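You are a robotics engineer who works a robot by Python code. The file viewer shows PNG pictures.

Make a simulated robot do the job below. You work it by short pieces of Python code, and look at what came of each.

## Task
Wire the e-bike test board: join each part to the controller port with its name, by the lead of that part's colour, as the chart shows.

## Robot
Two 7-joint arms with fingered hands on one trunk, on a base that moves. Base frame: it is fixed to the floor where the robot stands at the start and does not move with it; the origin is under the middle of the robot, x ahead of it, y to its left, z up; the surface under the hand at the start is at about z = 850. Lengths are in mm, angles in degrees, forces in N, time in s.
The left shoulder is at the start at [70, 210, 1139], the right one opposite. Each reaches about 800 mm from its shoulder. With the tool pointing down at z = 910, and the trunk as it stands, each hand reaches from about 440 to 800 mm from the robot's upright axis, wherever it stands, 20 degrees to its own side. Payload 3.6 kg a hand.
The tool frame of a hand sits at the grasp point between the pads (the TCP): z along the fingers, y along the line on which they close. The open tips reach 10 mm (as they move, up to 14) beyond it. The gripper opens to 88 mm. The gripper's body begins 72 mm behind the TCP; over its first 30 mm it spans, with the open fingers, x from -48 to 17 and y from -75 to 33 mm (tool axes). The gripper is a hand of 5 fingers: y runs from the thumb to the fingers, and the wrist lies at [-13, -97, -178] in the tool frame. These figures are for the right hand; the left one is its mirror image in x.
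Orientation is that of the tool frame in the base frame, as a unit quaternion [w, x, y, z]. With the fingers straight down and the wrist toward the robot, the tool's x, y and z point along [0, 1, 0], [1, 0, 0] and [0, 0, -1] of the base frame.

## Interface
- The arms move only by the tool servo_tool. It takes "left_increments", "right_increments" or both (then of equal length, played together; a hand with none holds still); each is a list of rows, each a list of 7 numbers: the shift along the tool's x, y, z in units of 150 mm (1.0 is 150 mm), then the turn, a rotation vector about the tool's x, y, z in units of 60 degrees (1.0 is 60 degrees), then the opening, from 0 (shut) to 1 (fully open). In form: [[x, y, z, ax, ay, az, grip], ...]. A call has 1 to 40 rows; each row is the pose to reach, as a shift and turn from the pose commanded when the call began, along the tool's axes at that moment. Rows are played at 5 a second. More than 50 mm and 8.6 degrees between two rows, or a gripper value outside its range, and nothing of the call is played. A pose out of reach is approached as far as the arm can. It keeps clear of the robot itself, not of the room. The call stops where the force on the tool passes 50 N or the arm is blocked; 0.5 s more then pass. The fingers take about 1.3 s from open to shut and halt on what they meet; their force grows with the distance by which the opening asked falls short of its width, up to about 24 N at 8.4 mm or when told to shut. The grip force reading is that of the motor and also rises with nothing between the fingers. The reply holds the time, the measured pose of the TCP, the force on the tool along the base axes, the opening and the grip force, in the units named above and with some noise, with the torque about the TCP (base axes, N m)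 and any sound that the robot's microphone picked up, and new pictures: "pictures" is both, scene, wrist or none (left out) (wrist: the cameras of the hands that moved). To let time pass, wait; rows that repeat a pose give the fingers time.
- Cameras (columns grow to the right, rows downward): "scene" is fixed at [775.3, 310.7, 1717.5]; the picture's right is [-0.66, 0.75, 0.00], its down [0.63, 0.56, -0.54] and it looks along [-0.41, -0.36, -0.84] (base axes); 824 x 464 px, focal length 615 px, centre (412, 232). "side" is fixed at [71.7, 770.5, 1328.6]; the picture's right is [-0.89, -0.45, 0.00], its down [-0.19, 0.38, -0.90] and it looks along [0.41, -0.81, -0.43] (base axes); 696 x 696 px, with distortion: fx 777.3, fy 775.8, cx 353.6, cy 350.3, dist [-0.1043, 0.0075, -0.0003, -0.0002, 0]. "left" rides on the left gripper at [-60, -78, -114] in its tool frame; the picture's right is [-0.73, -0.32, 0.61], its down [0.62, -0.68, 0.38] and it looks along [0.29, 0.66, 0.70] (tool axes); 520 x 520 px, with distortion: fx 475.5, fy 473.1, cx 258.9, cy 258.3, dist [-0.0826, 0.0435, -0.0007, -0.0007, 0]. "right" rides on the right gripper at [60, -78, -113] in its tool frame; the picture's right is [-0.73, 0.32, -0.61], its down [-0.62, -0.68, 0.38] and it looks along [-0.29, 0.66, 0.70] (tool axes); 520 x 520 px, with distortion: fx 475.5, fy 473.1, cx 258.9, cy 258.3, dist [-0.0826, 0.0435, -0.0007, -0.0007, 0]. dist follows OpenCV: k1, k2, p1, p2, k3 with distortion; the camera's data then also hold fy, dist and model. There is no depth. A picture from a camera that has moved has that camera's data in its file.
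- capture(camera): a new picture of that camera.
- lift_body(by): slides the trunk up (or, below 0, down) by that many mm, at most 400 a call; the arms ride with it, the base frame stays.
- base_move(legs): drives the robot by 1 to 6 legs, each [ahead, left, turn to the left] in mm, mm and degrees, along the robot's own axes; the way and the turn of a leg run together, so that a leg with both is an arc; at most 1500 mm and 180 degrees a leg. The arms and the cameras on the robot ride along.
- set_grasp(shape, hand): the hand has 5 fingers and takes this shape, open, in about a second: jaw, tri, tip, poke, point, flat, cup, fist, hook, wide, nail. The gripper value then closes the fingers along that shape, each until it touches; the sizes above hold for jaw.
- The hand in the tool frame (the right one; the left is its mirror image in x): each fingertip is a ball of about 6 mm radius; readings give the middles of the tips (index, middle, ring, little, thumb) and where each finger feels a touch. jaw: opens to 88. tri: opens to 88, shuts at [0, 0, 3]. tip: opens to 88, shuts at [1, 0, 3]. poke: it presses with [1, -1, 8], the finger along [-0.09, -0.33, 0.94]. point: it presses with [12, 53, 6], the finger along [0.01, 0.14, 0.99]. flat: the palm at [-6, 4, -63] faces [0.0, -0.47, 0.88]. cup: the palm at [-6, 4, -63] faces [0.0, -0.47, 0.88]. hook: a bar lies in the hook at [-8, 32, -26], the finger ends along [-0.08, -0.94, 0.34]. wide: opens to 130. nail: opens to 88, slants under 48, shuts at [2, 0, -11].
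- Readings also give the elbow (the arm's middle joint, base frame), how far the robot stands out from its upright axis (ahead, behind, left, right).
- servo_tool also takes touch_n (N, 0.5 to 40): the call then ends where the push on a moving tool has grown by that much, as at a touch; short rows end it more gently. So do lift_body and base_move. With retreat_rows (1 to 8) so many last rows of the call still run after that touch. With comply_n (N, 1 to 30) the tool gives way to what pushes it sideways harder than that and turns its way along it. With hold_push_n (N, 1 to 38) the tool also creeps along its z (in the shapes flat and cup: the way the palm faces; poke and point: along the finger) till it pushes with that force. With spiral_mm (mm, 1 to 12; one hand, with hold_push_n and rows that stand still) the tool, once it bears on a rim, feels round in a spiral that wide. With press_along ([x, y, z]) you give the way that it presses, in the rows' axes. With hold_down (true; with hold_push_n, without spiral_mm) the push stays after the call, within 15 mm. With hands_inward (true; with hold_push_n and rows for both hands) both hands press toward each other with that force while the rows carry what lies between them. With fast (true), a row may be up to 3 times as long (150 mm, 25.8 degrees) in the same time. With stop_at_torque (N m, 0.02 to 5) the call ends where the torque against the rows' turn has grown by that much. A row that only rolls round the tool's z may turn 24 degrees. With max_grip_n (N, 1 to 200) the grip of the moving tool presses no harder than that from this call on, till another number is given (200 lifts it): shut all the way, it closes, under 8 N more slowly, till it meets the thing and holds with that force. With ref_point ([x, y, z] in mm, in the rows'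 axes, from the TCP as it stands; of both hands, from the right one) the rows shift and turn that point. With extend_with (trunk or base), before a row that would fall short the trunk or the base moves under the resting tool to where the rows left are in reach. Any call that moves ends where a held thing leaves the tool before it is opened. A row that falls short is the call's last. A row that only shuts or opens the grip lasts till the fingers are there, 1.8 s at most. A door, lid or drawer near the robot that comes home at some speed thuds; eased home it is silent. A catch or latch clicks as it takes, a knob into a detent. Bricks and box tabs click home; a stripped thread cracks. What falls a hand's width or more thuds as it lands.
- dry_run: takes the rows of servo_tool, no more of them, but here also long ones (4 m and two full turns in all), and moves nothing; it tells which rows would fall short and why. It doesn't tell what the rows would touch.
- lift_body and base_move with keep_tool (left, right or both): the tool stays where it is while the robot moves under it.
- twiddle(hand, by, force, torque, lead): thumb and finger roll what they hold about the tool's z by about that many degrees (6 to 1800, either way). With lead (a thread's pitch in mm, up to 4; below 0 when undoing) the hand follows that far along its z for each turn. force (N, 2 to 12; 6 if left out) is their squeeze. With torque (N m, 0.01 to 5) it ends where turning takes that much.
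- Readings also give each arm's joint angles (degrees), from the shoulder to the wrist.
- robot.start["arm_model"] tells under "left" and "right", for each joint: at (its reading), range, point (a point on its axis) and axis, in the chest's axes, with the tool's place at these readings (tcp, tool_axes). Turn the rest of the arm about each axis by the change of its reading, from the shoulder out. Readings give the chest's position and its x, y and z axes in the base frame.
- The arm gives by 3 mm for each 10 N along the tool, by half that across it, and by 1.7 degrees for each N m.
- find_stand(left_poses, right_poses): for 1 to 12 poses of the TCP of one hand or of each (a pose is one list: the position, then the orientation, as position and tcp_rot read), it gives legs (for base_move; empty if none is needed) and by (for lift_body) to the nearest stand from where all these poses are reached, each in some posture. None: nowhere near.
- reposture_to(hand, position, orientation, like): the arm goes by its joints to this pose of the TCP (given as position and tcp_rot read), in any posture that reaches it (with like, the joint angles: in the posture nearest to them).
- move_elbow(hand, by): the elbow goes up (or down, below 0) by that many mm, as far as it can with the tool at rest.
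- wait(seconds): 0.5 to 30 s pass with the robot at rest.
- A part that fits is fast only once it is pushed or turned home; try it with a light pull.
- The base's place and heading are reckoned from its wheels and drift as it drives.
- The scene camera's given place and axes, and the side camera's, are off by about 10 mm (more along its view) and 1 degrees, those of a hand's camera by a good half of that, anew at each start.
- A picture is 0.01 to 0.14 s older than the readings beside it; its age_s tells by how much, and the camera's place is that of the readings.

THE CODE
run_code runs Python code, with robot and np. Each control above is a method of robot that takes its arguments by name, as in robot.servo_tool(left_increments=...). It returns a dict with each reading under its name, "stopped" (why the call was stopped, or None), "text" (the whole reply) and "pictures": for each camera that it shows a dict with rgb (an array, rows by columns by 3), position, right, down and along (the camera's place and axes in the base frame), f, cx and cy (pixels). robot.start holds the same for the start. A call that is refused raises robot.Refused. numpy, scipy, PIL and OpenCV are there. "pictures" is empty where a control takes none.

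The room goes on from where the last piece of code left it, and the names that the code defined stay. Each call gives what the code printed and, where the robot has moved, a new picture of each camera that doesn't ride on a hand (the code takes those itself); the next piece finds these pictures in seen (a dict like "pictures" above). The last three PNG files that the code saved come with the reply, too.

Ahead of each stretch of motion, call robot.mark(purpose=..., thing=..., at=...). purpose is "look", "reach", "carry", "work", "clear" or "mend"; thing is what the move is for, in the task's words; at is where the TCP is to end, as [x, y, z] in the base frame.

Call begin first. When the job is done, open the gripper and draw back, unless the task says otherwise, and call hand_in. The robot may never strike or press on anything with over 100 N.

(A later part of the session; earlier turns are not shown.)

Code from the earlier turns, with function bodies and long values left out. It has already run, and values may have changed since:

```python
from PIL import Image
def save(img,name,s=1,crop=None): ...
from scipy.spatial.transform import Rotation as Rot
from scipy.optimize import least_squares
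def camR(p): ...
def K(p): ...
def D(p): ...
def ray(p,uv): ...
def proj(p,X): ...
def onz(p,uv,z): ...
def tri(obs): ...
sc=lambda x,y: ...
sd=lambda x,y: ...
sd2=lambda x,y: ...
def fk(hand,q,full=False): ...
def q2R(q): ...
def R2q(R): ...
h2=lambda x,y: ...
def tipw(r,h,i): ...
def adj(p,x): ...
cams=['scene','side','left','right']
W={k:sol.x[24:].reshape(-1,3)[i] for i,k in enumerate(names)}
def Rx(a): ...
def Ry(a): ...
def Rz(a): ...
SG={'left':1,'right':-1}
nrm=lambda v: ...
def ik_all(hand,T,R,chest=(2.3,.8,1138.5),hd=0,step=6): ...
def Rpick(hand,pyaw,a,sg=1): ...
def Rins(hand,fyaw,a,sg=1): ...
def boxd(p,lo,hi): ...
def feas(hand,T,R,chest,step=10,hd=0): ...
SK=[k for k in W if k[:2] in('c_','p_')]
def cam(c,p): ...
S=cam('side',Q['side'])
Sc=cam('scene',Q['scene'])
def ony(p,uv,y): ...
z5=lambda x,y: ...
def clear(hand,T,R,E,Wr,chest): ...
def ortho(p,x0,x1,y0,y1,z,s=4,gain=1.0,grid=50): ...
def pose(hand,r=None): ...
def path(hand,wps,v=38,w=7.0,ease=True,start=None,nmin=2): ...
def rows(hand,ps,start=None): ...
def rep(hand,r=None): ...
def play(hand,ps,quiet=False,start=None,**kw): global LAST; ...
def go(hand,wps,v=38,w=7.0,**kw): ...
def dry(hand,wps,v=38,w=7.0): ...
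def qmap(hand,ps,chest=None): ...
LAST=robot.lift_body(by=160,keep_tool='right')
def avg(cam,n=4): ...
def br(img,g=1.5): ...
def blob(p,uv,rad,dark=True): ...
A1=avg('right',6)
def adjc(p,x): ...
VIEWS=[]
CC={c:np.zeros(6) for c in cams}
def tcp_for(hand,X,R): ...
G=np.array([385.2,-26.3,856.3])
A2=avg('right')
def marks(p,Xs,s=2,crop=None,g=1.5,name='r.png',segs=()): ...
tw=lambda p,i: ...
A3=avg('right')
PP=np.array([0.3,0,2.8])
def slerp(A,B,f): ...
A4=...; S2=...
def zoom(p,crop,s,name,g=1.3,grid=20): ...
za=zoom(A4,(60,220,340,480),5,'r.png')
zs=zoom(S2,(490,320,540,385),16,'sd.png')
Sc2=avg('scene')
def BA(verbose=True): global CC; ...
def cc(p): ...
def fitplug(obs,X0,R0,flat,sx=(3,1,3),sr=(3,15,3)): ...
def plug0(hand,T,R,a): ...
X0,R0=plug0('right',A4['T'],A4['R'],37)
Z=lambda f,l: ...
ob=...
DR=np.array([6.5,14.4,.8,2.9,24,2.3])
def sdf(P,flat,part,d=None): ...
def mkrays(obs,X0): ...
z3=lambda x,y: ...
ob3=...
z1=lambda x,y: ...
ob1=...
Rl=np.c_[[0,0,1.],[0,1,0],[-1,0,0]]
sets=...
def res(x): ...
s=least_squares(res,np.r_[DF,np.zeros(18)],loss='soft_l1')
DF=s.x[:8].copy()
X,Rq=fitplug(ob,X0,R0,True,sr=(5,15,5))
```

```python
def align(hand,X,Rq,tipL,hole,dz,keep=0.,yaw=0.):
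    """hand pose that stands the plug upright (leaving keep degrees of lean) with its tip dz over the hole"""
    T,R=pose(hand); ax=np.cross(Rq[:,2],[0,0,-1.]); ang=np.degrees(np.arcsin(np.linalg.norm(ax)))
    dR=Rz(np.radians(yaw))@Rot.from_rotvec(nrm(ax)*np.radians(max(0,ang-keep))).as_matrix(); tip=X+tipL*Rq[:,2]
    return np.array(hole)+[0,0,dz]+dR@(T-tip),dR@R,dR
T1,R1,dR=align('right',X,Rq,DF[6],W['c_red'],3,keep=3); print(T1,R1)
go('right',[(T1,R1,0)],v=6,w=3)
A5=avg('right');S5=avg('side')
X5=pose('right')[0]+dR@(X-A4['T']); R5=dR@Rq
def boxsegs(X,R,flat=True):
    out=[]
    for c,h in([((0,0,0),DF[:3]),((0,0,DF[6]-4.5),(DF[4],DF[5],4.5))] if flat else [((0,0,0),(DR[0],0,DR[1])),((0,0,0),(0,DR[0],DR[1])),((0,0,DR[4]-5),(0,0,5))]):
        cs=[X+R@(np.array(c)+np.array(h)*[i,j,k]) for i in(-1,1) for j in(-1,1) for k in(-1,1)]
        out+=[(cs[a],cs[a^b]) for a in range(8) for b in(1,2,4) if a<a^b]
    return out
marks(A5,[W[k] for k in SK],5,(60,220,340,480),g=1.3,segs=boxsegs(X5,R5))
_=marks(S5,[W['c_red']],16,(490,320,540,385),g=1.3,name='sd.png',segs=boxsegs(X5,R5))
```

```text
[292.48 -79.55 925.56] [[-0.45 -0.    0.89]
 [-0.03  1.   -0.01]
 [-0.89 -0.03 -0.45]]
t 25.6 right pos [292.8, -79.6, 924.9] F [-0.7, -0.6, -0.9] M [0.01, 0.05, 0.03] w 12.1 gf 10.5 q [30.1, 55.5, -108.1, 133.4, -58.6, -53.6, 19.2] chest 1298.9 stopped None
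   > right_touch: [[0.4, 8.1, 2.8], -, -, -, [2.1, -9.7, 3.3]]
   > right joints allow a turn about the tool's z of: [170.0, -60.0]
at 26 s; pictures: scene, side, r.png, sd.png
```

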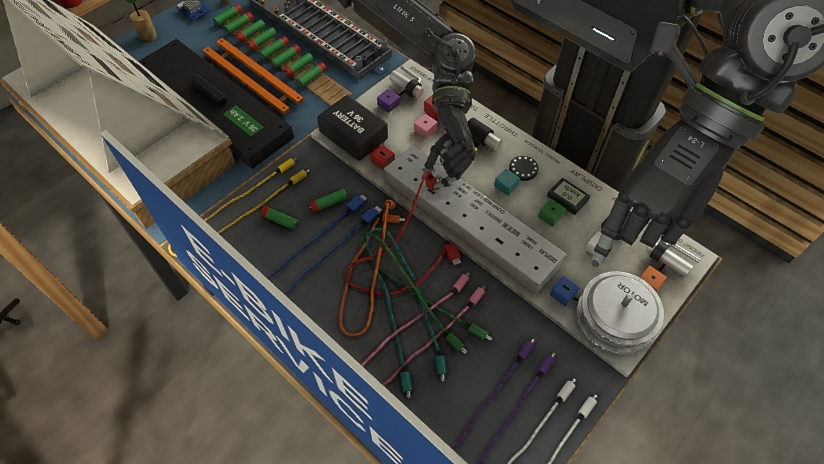

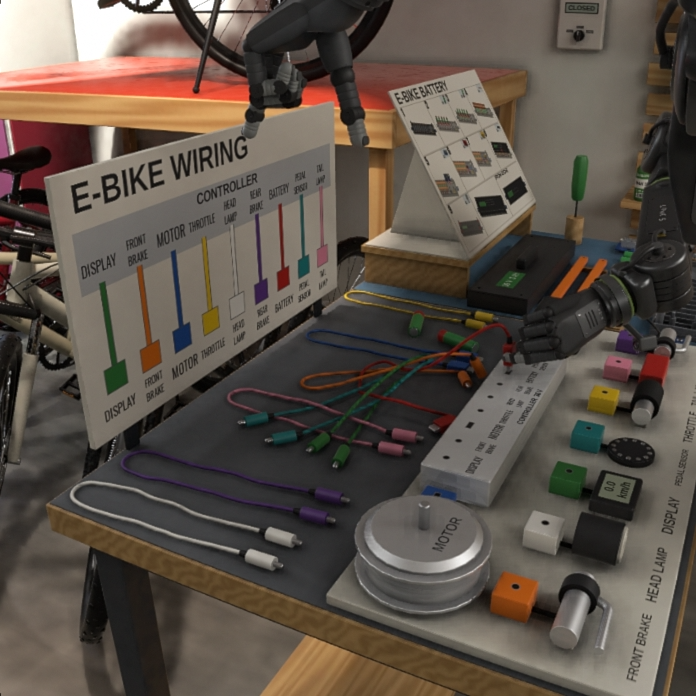

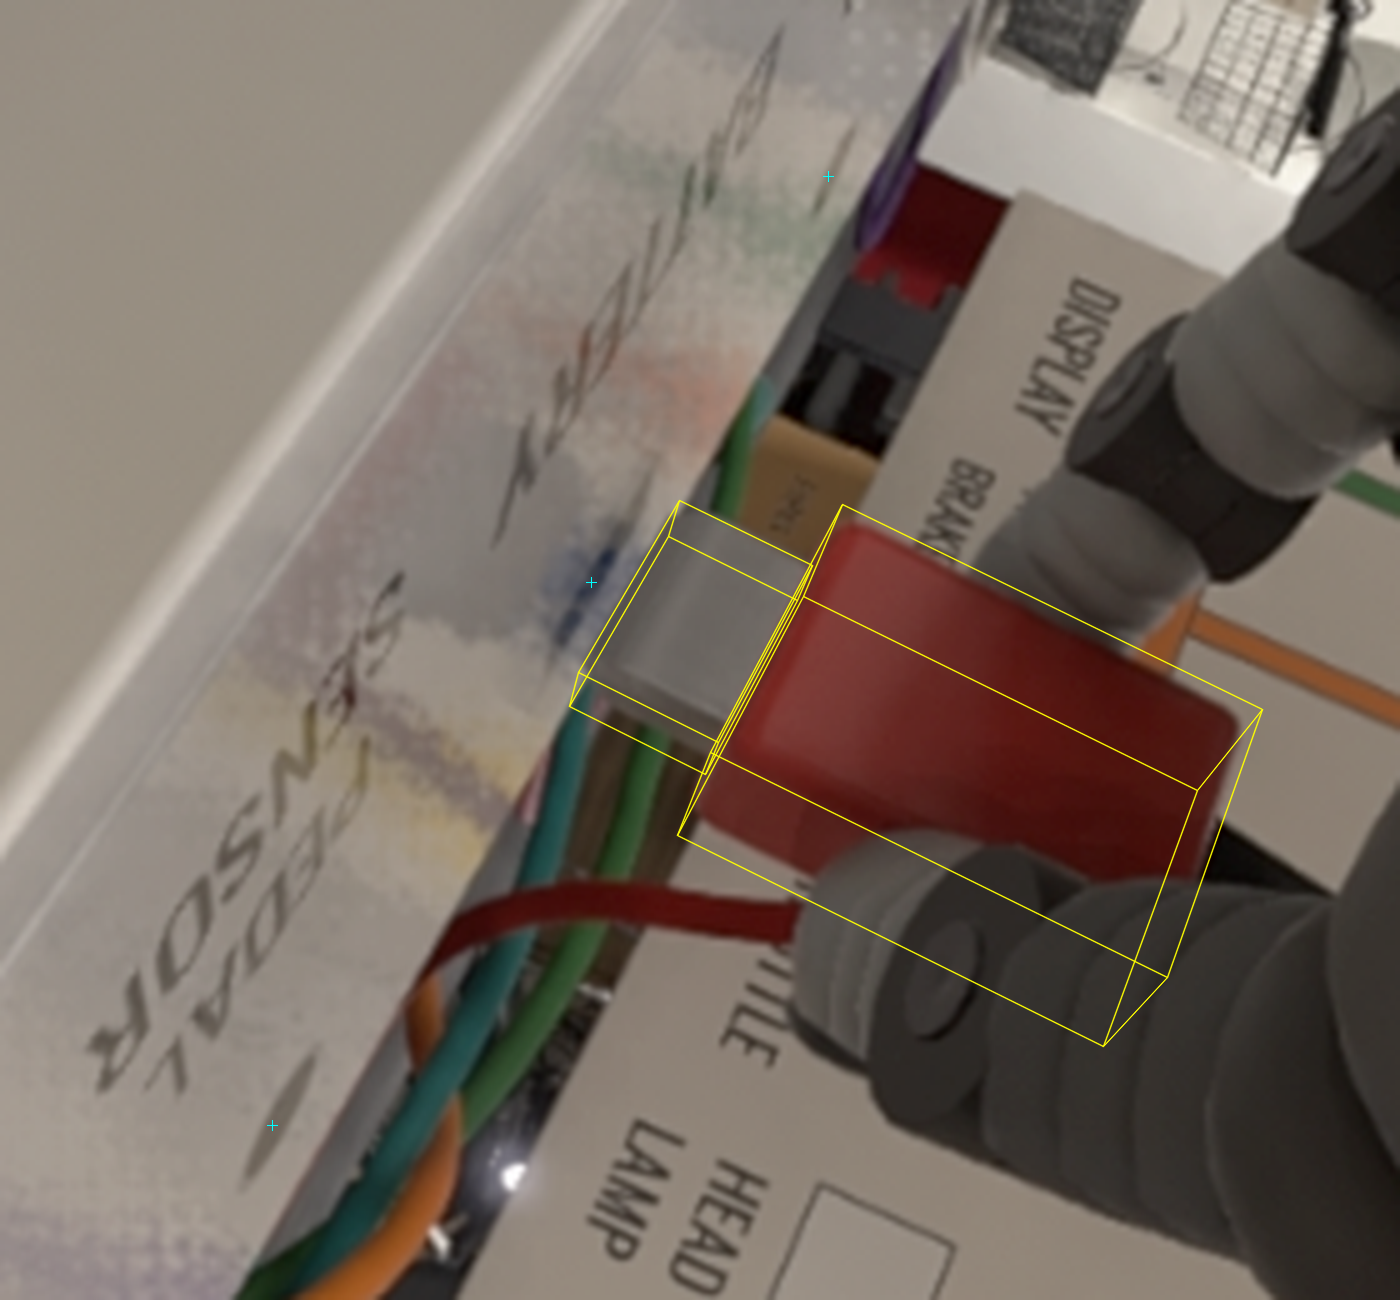

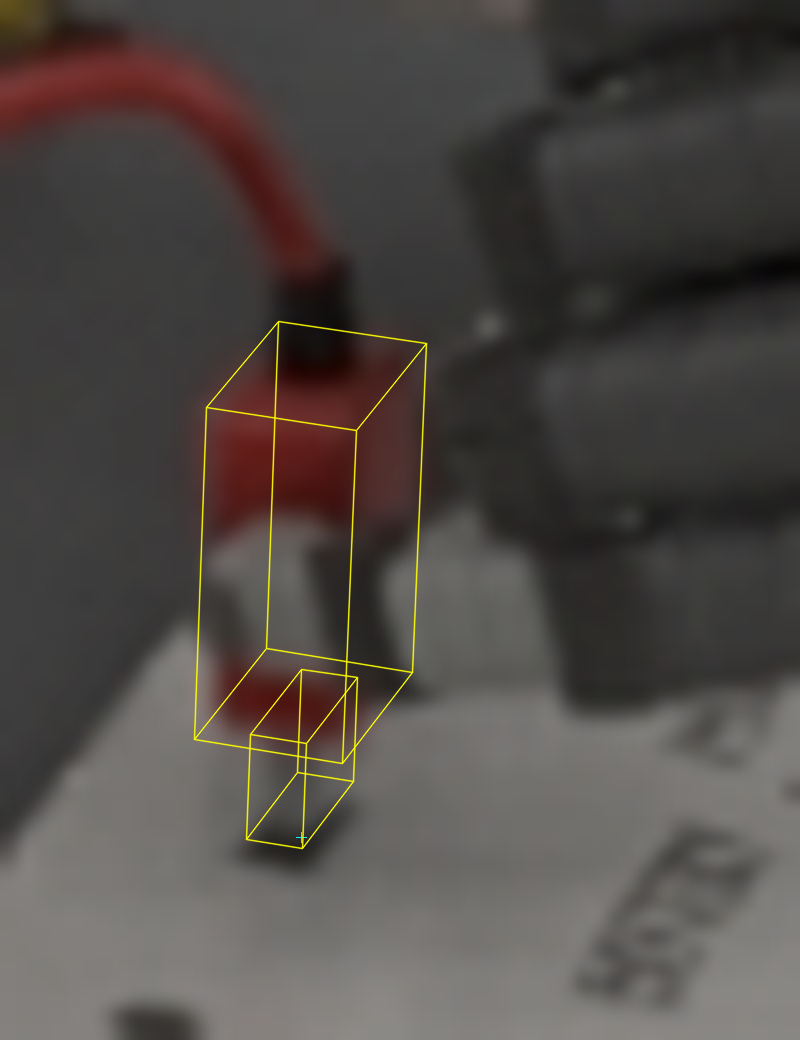

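```python
for v in VIEWS[:2]:
    v['obs']={k:(u[0]-.38,u[1]-.38) for k,u in v['obs'].items()}; v['known']=[(X_,(u[0]-.38,u[1]-.38),s_) for X_,u,s_ in v['known']]
robot.mark(purpose='work',thing='red lead, first plug into the BATTERY port',at=list(W['c_red']+[-2,0,16]))
T0,R0=pose('right')
play('right',[(T0+[.5,0,-z],R0,0) for z in (1.5,3.5,5.5,7.5,9.5,11.5,13.5,15)],touch_n=10)
A6=avg('right');S6=avg('side')
X6=X5+pose('right')[0]-T0
marks(A6,[W[k] for k in SK],4,(60,220,340,480),g=1.3,segs=boxsegs(X6,R5))
_=marks(S6,[W['c_red']],16,(490,320,540,385),g=1.3,name='sd.png')
```

```text
t 28.0 right pos [293.2, -79.9, 917.4] F [-0.4, 2.9, 6.2] M [0.01, 0.01, 0.05] w 9.9 gf 24.4 q [29.4, 54.9, -107.7, 131.7, -59.9, -52.9, 20.5] chest 1299.0 stopped stopped in row 8 (right hand): the force on the tool changed by as much as was asked; the commanded pose now lies on the row's line, as far along as the tool got
   > right_touch: [[-0.2, 9.5, 3.7], -, -, -, [-0.8, -7.8, 2.3]]
   > right joints allow a turn about the tool's z of: [170.0, -60.0]
   > stopped in row 8 (right hand): the force on the tool changed by as much as was asked; the commanded pose now lies on the row's line, as far along as the tool got
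at 28 s; pictures: scene, side, r.png, sd.png
```

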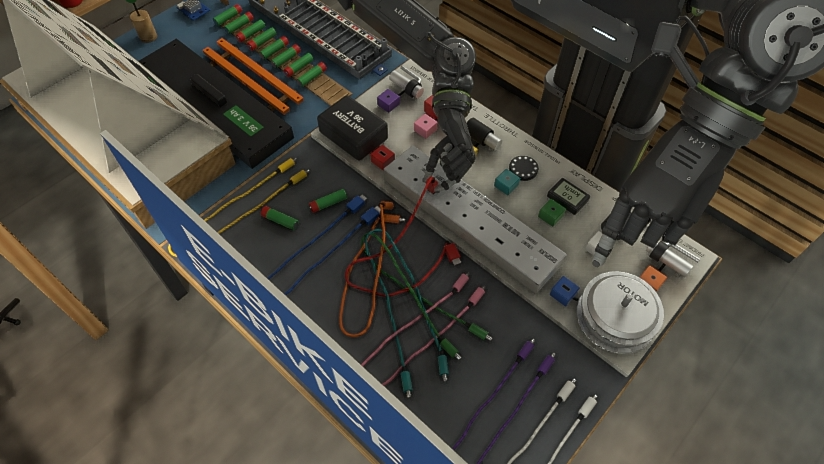

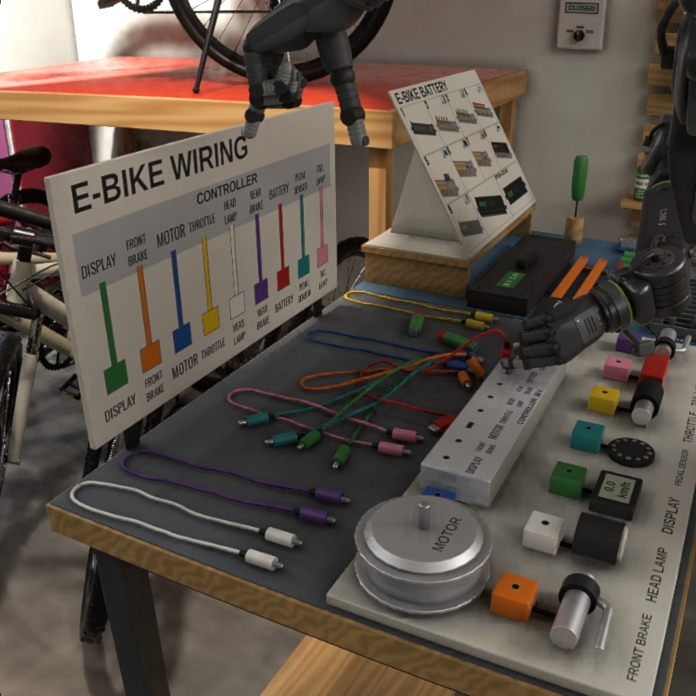

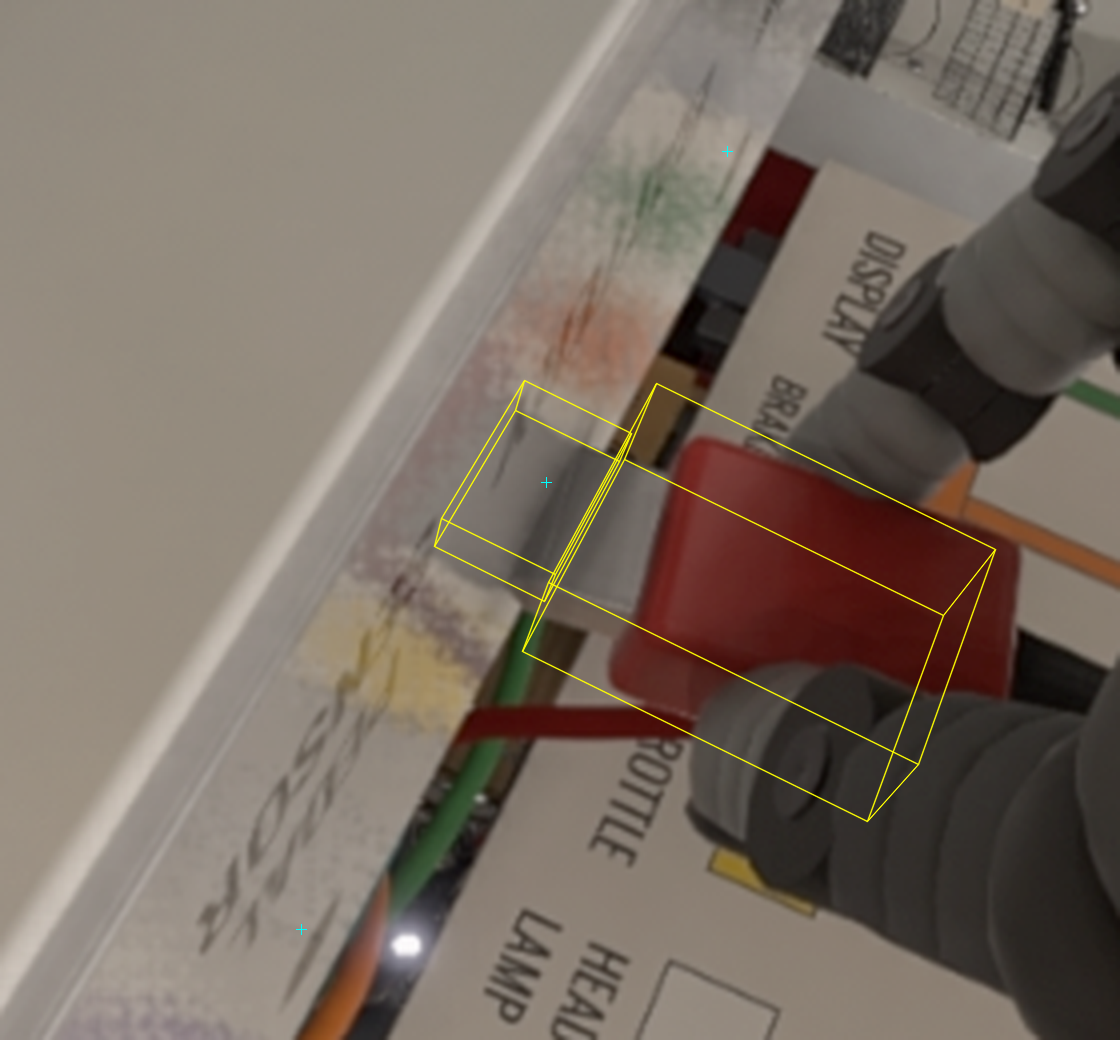

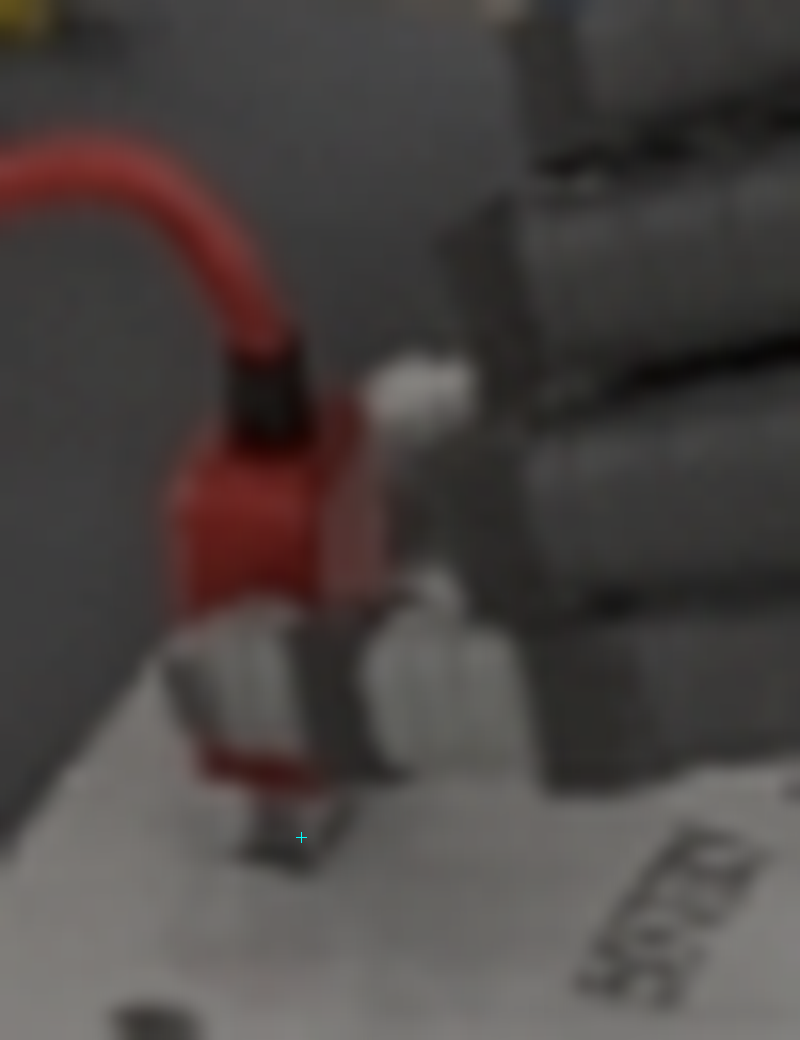

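```python
robot.mark(purpose='mend',thing='red lead, first plug: ease off the rim',at=[293,-80,926])
T0,R0=pose('right')
play('right',[(T0+[0,0,z],R0,0) for z in (3,7,9)])
print(LAST['right_fingertips'])
BA(False)
A7=avg('right',6);S7=avg('side',8)
za=zoom(A7,(100,240,340,460),6,'r.png')
zs=zoom(S7,(490,320,540,385),16,'sd.png')
Sc7=avg('scene',8); zc=zoom(Sc7,(410,160,460,205),20,'s.png')
```

```text
t 30.1 right pos [293.3, -79.3, 926.3] F [-0.6, -0.2, 0.2] M [0.0, 0.04, 0.0] w 13.4 gf 10.5 q [29.6, 55.3, -107.5, 133.6, -57.8, -54.0, 18.3] chest 1298.9 stopped None
   > right_touch: [[1.3, 7.9, 3.2], -, -, -, [3.6, -10.3, 1.5]]
   > right joints allow a turn about the tool's z of: [170.0, -60.0]
[[0.9, 10.2, 2.4], [-7.0, -1.0, -49.0], [-21.1, -3.1, -56.1], [-30.4, -3.5, -59.2], [3.0, -14.3, 1.3]]
at 35 s; pictures: scene, side, r.png, sd.png, s.png
```

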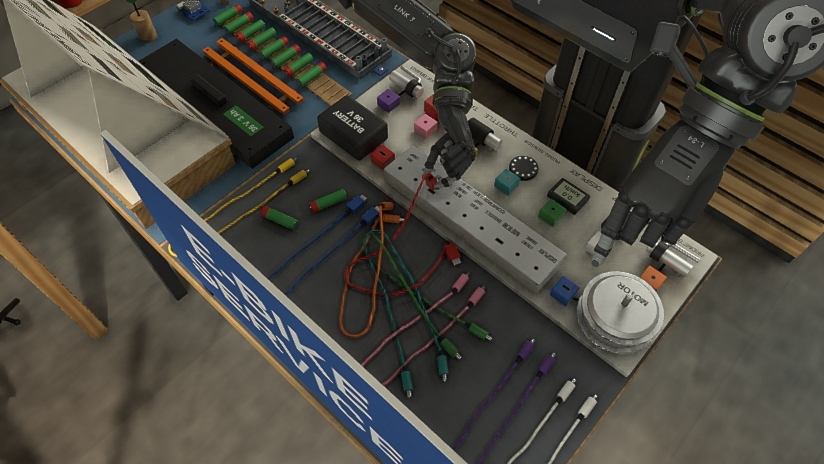

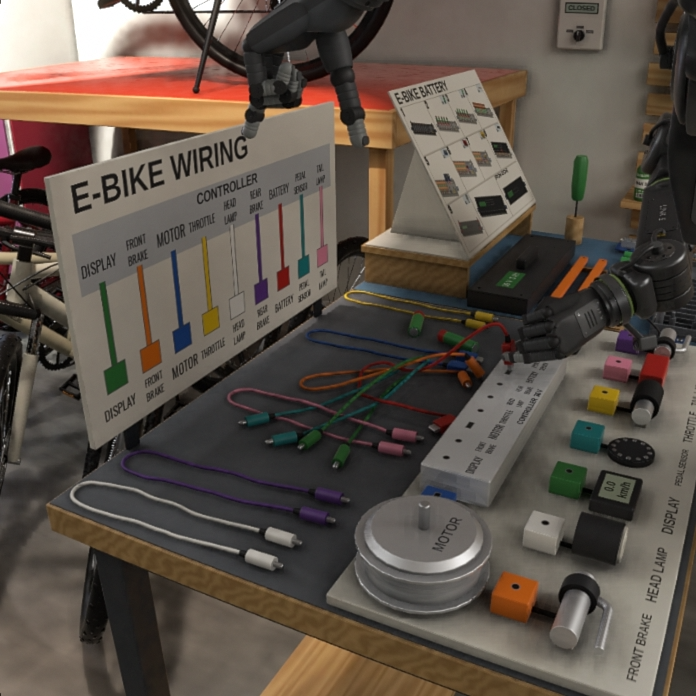

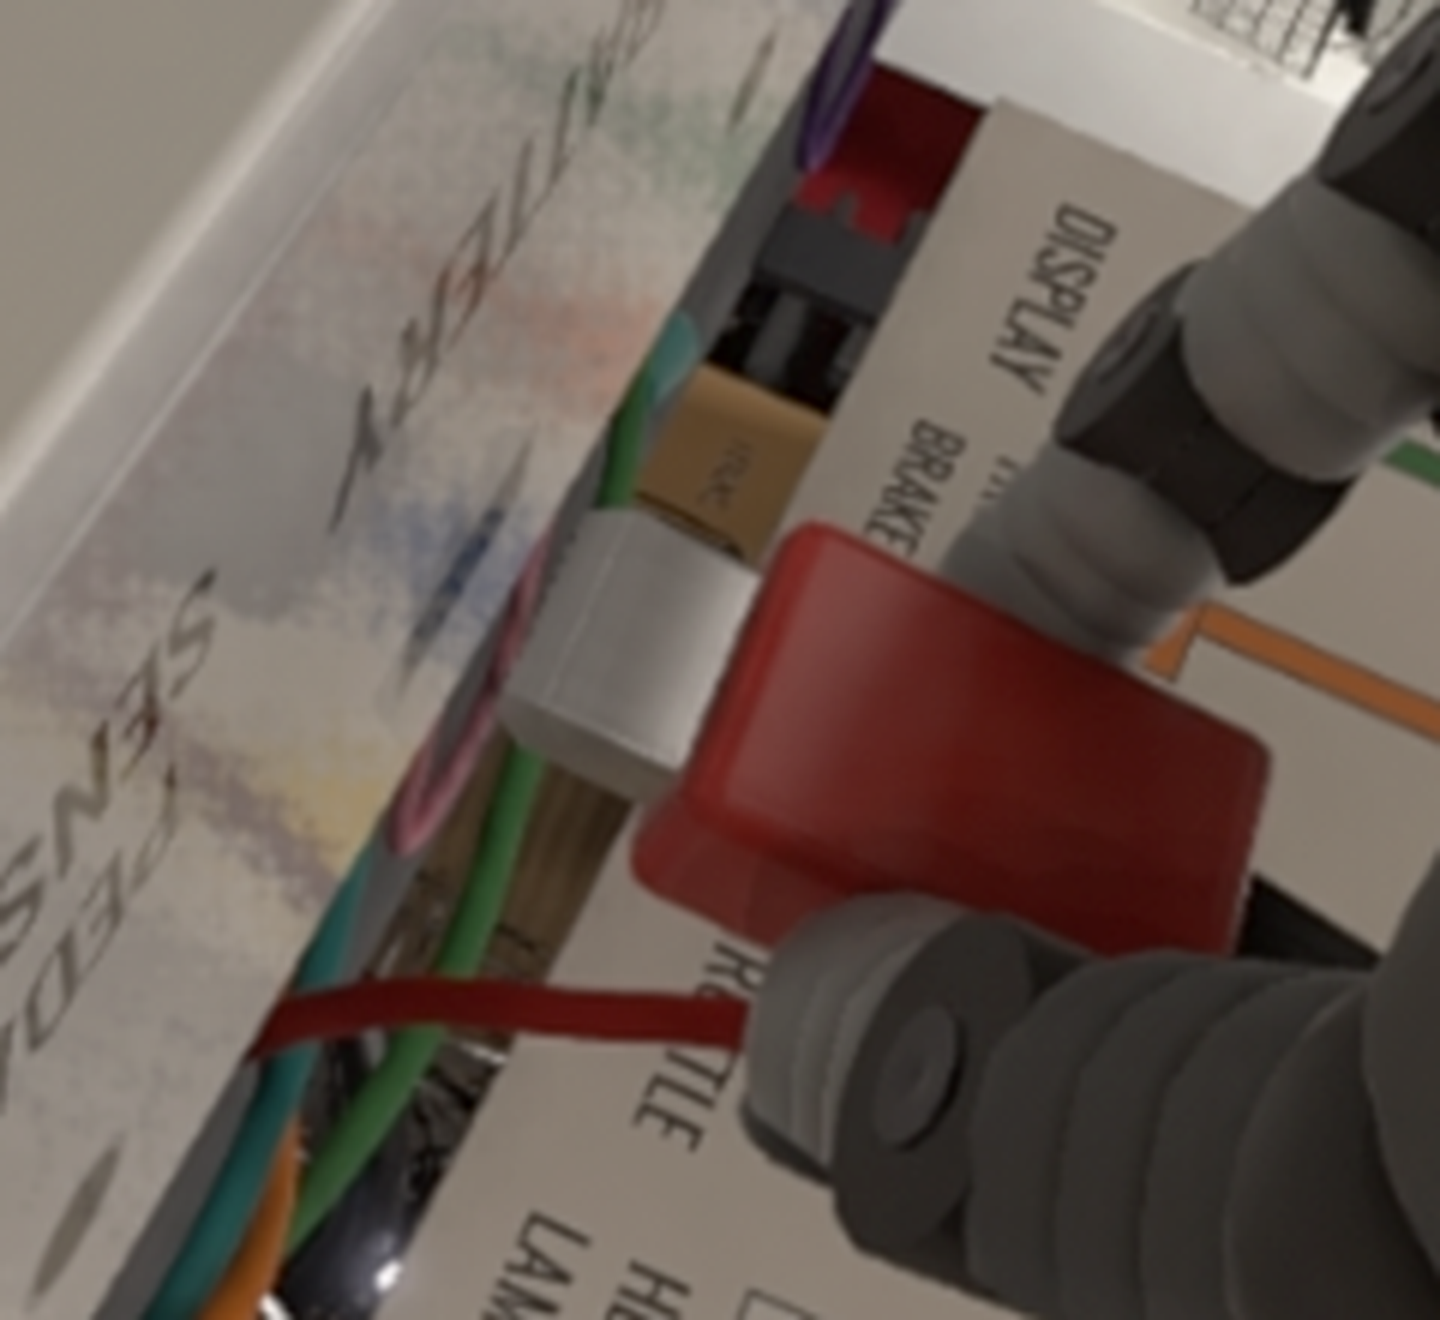

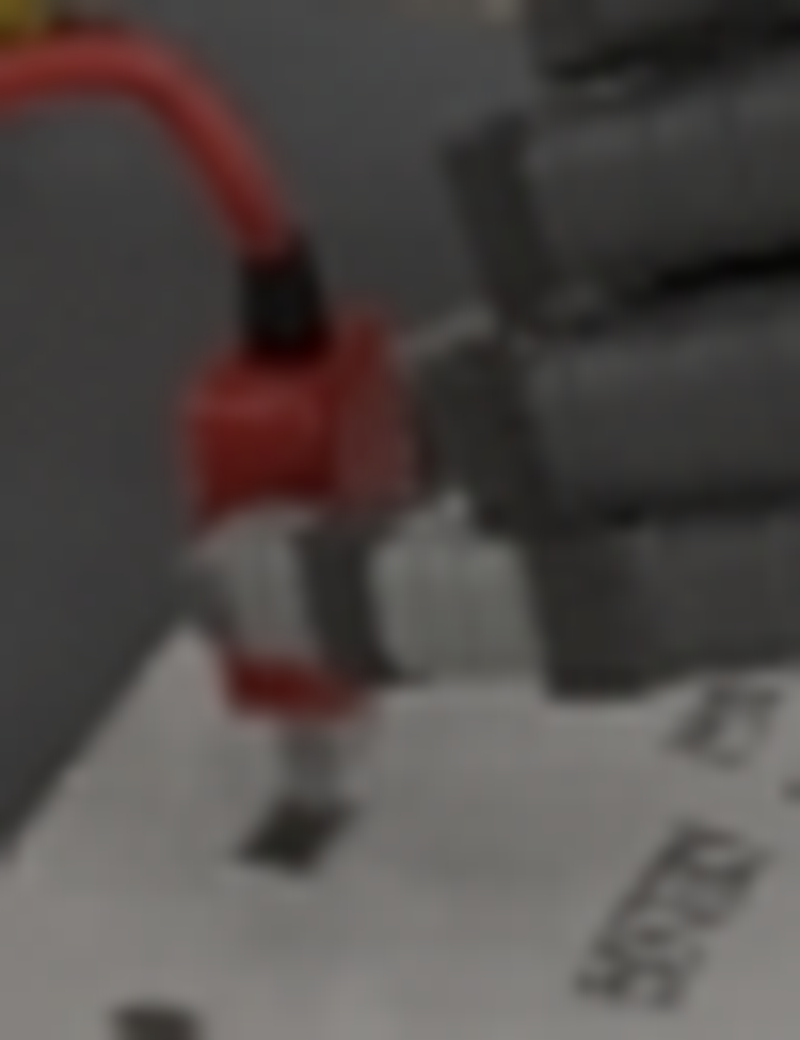

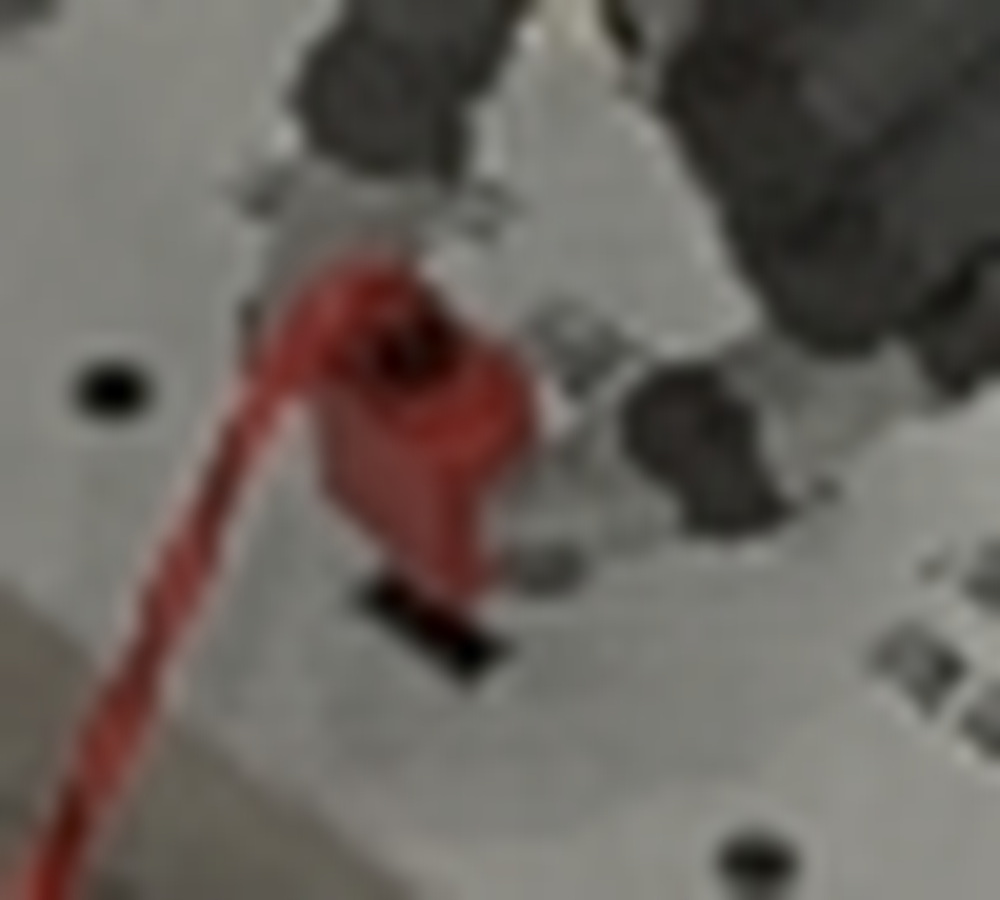

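```python
def lock(p,obs,sig=.5):
    """tie a hand picture's pose to the holes seen in it"""
    def res(e): return np.r_[((proj(adjc(p,CC[p['cam']]+e),[W[k] for k in obs]).reshape(-1,2)-np.array(list(obs.values())))/sig).ravel(),e[:3]/.7,e[3:]/.13]
    s=least_squares(res,np.zeros(6)); p['e']=s.x; print('lock',s.x,s.fun[:-6])
lock(A7,{'c_red':za(462,575),'c_purple':za(755,78),'c_teal':za(76,1225)})
ob=[(A7,'b',Z(za,[(815,520),(870,536),(940,570),(1150,680),(1250,728),(1271,760),(1252,870),(1235,945),(780,545),(757,585),(632,852),(650,890),(720,925),(765,945)])),
 (A7,'p',Z(za,[(750,572),(690,540),(630,511),(592,515),(550,600),(500,712),(540,752),(620,790)])),
 (S7,'b',Z(zs,[(183,410),(195,520),(222,690),(260,720),(350,718),(385,315),(420,450)])),(S7,'p',Z(zs,[(277,750),(345,770)])),
 (Sc7,'b',Z(zc,[(312,420),(322,490),(400,560),(470,610),(535,400),(490,345)]))]
X0,R0=plug0('right',A7['T'],A7['R'],37)
X,Rq=fitplug(ob,X0,R0,True,sr=(5,25,5)); print(X,Rq[:,2],Rq[:,1],X+DF[6]*Rq[:,2],W['c_red'])
marks(A7,[W[k] for k in SK],5,(100,240,340,460),g=1.3,segs=boxsegs(X,Rq))
marks(S7,[W['c_red']],16,(490,320,540,385),g=1.3,name='sd.png',segs=boxsegs(X,Rq))
_=marks(Sc7,[W['c_red']],20,(410,160,460,205),g=1.3,name='s.png',segs=boxsegs(X,Rq))
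```

```text
lock [-0.56 -0.46  0.43  0.    0.05 -0.03] [ 0.6  -1.42 -0.56  1.21 -0.24  0.2 ]
fit [-0.57 -0.86  0.95  1.7  20.44  0.18] res [-0.6  0.2  0.6 -0.5  0.1 -2.6 -1.2 -0.3 -0.3 -2.3 -0.6 -1.4 -1.4 -1.9 -0.5  0.   0.1  1.1 -1.   1.5  1.1  0.6 -0.3 -0.1 -0.9  0.4  0.1  0.9  2.7  0.4 -0.9
 -0.7 -0.9 -0.6 -0.2 -1.  -0.9]
[296.38 -80.25 923.96] [-0.18 -0.06 -0.98] [ 0.01  1.   -0.06] [292.23 -81.57 901.28] [294.58 -80.43 896.55]
at 35 s; pictures: r.png, sd.png, s.png
```

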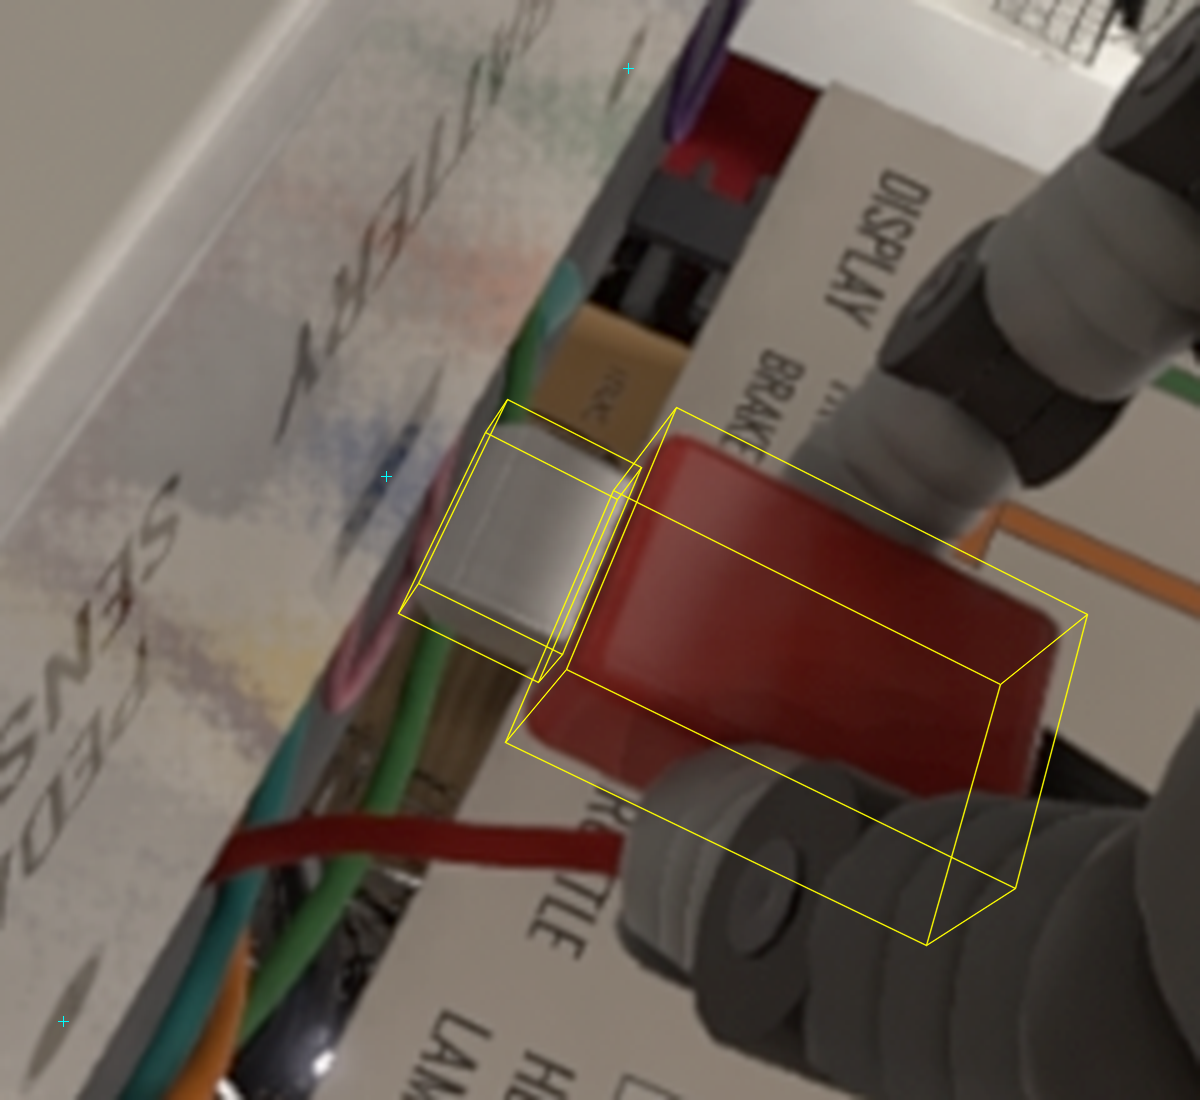

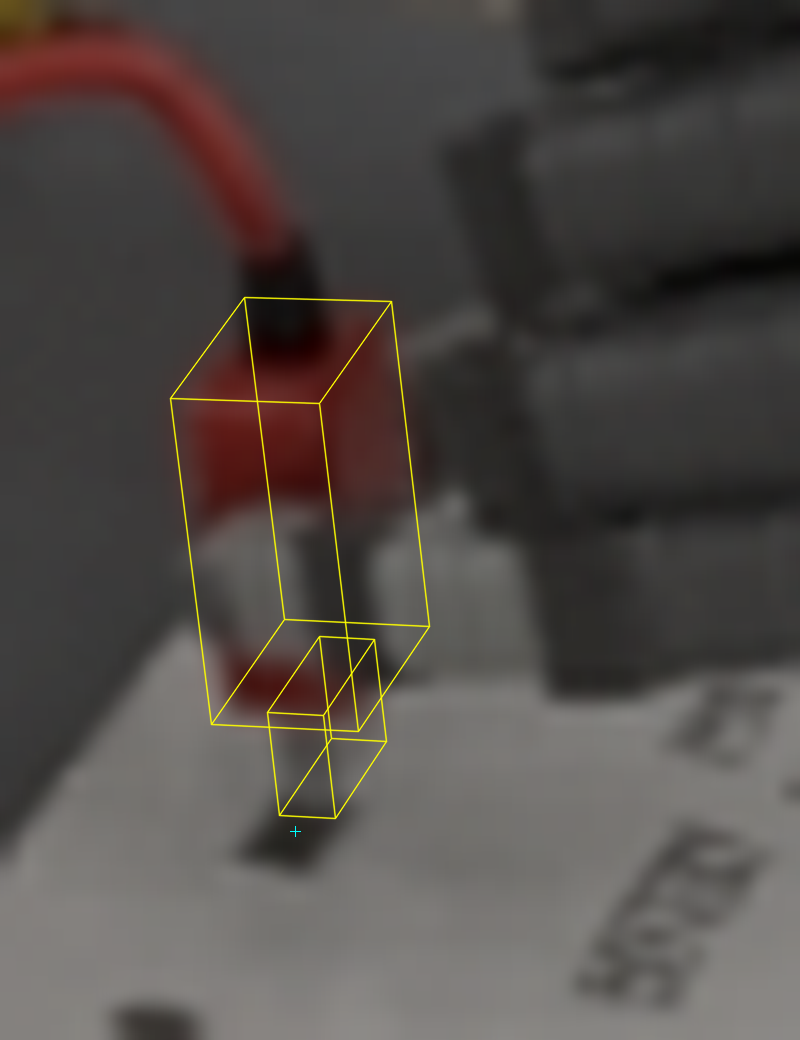

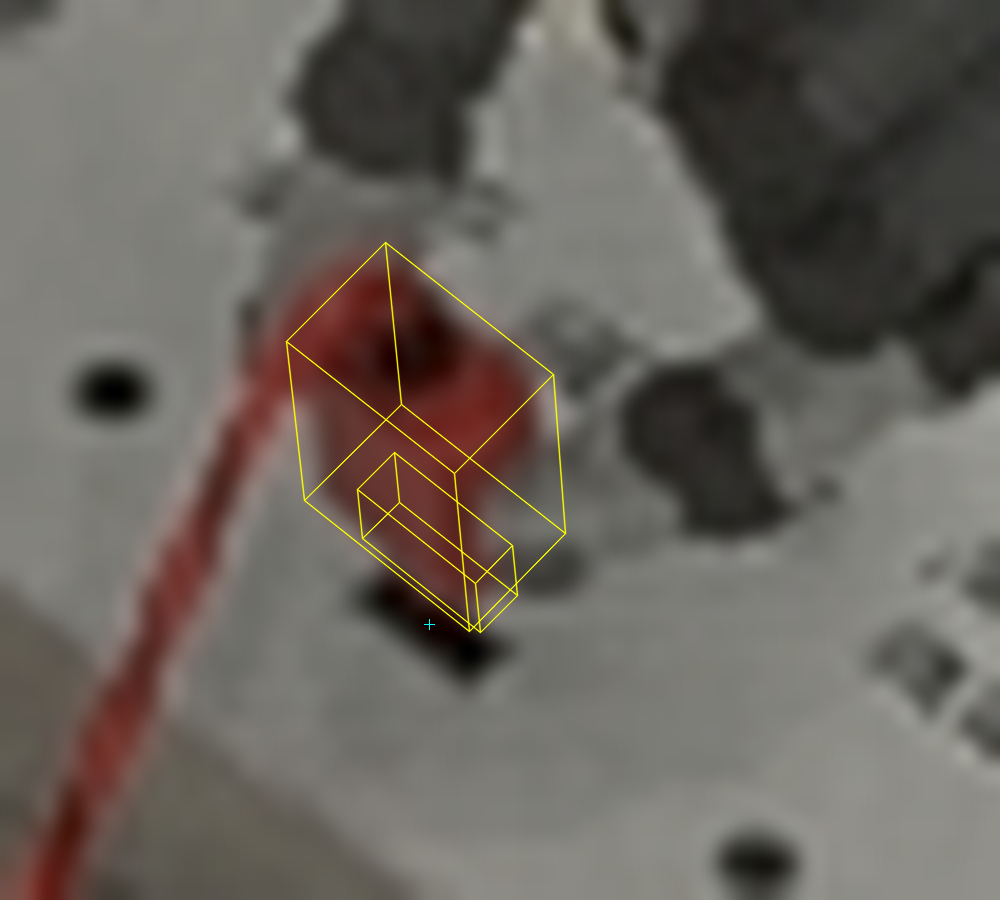

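```python
robot.mark(purpose='work',thing='red lead, first plug into the BATTERY port',at=list(W['c_red']+[-2,0,16]))
def turn_about(hand,dR,pivot,newpivot):
    T,R=pose(hand); return np.array(newpivot)+dR@(T-pivot),dR@R
tip=X+DF[6]*Rq[:,2]
dR=Ry(np.radians(-3))@Rx(np.radians(3.5)); print(dR@Rq[:,2])
T1,R1=turn_about('right',dR,tip,W['c_red']+[0,.2,2.5])
ps=[(T1,R1,0),(T1,R1,0)]+[(T1-[0,0,z],R1,0) for z in np.arange(1,9.1,1)]
play('right',ps,touch_n=2.5)
def look(name_=None,hand='right',ca=(100,240,340,460),cs=(490,320,540,385),csc=None,Xs=()):
    global A,S,Sc,za,zs,zc
    A=avg(hand,4);S=avg('side',6)
    za=zoom(A,ca,5,'r.png'); zs=zoom(S,cs,14,'sd.png')
    if csc: Sc=avg('scene',6); zc=zoom(Sc,csc,16,'s.png')
    print(A['tips'][[0,4]])
look()
```

```text
[-0.13  0.   -0.99]
t 37.9 right pos [296.1, -79.3, 918.5] F [-0.4, 0.6, 0.4] M [0.04, 0.0, 0.01] w 12.6 gf 14.4 q [27.3, 55.1, -106.8, 129.3, -68.0, -52.3, 26.7] chest 1298.9 stopped stopped in row 10 (right hand): the force on the tool changed by as much as was asked; the commanded pose now lies on the row's line, as far along as the tool got
   > right_touch: [[-0.7, 7.7, 2.9], -, -, -, [1.4, -9.5, 2.0]]
   > right joints allow a turn about the tool's z of: [180.0, -60.0]
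   > stopped in row 10 (right hand): the force on the tool changed by as much as was asked; the commanded pose now lies on the row's line, as far along as the tool got
[[  0.3  11.2   3.2]
 [  1.1 -13.2   2.2]]
at 38 s; pictures: scene, side, r.png, sd.png
```

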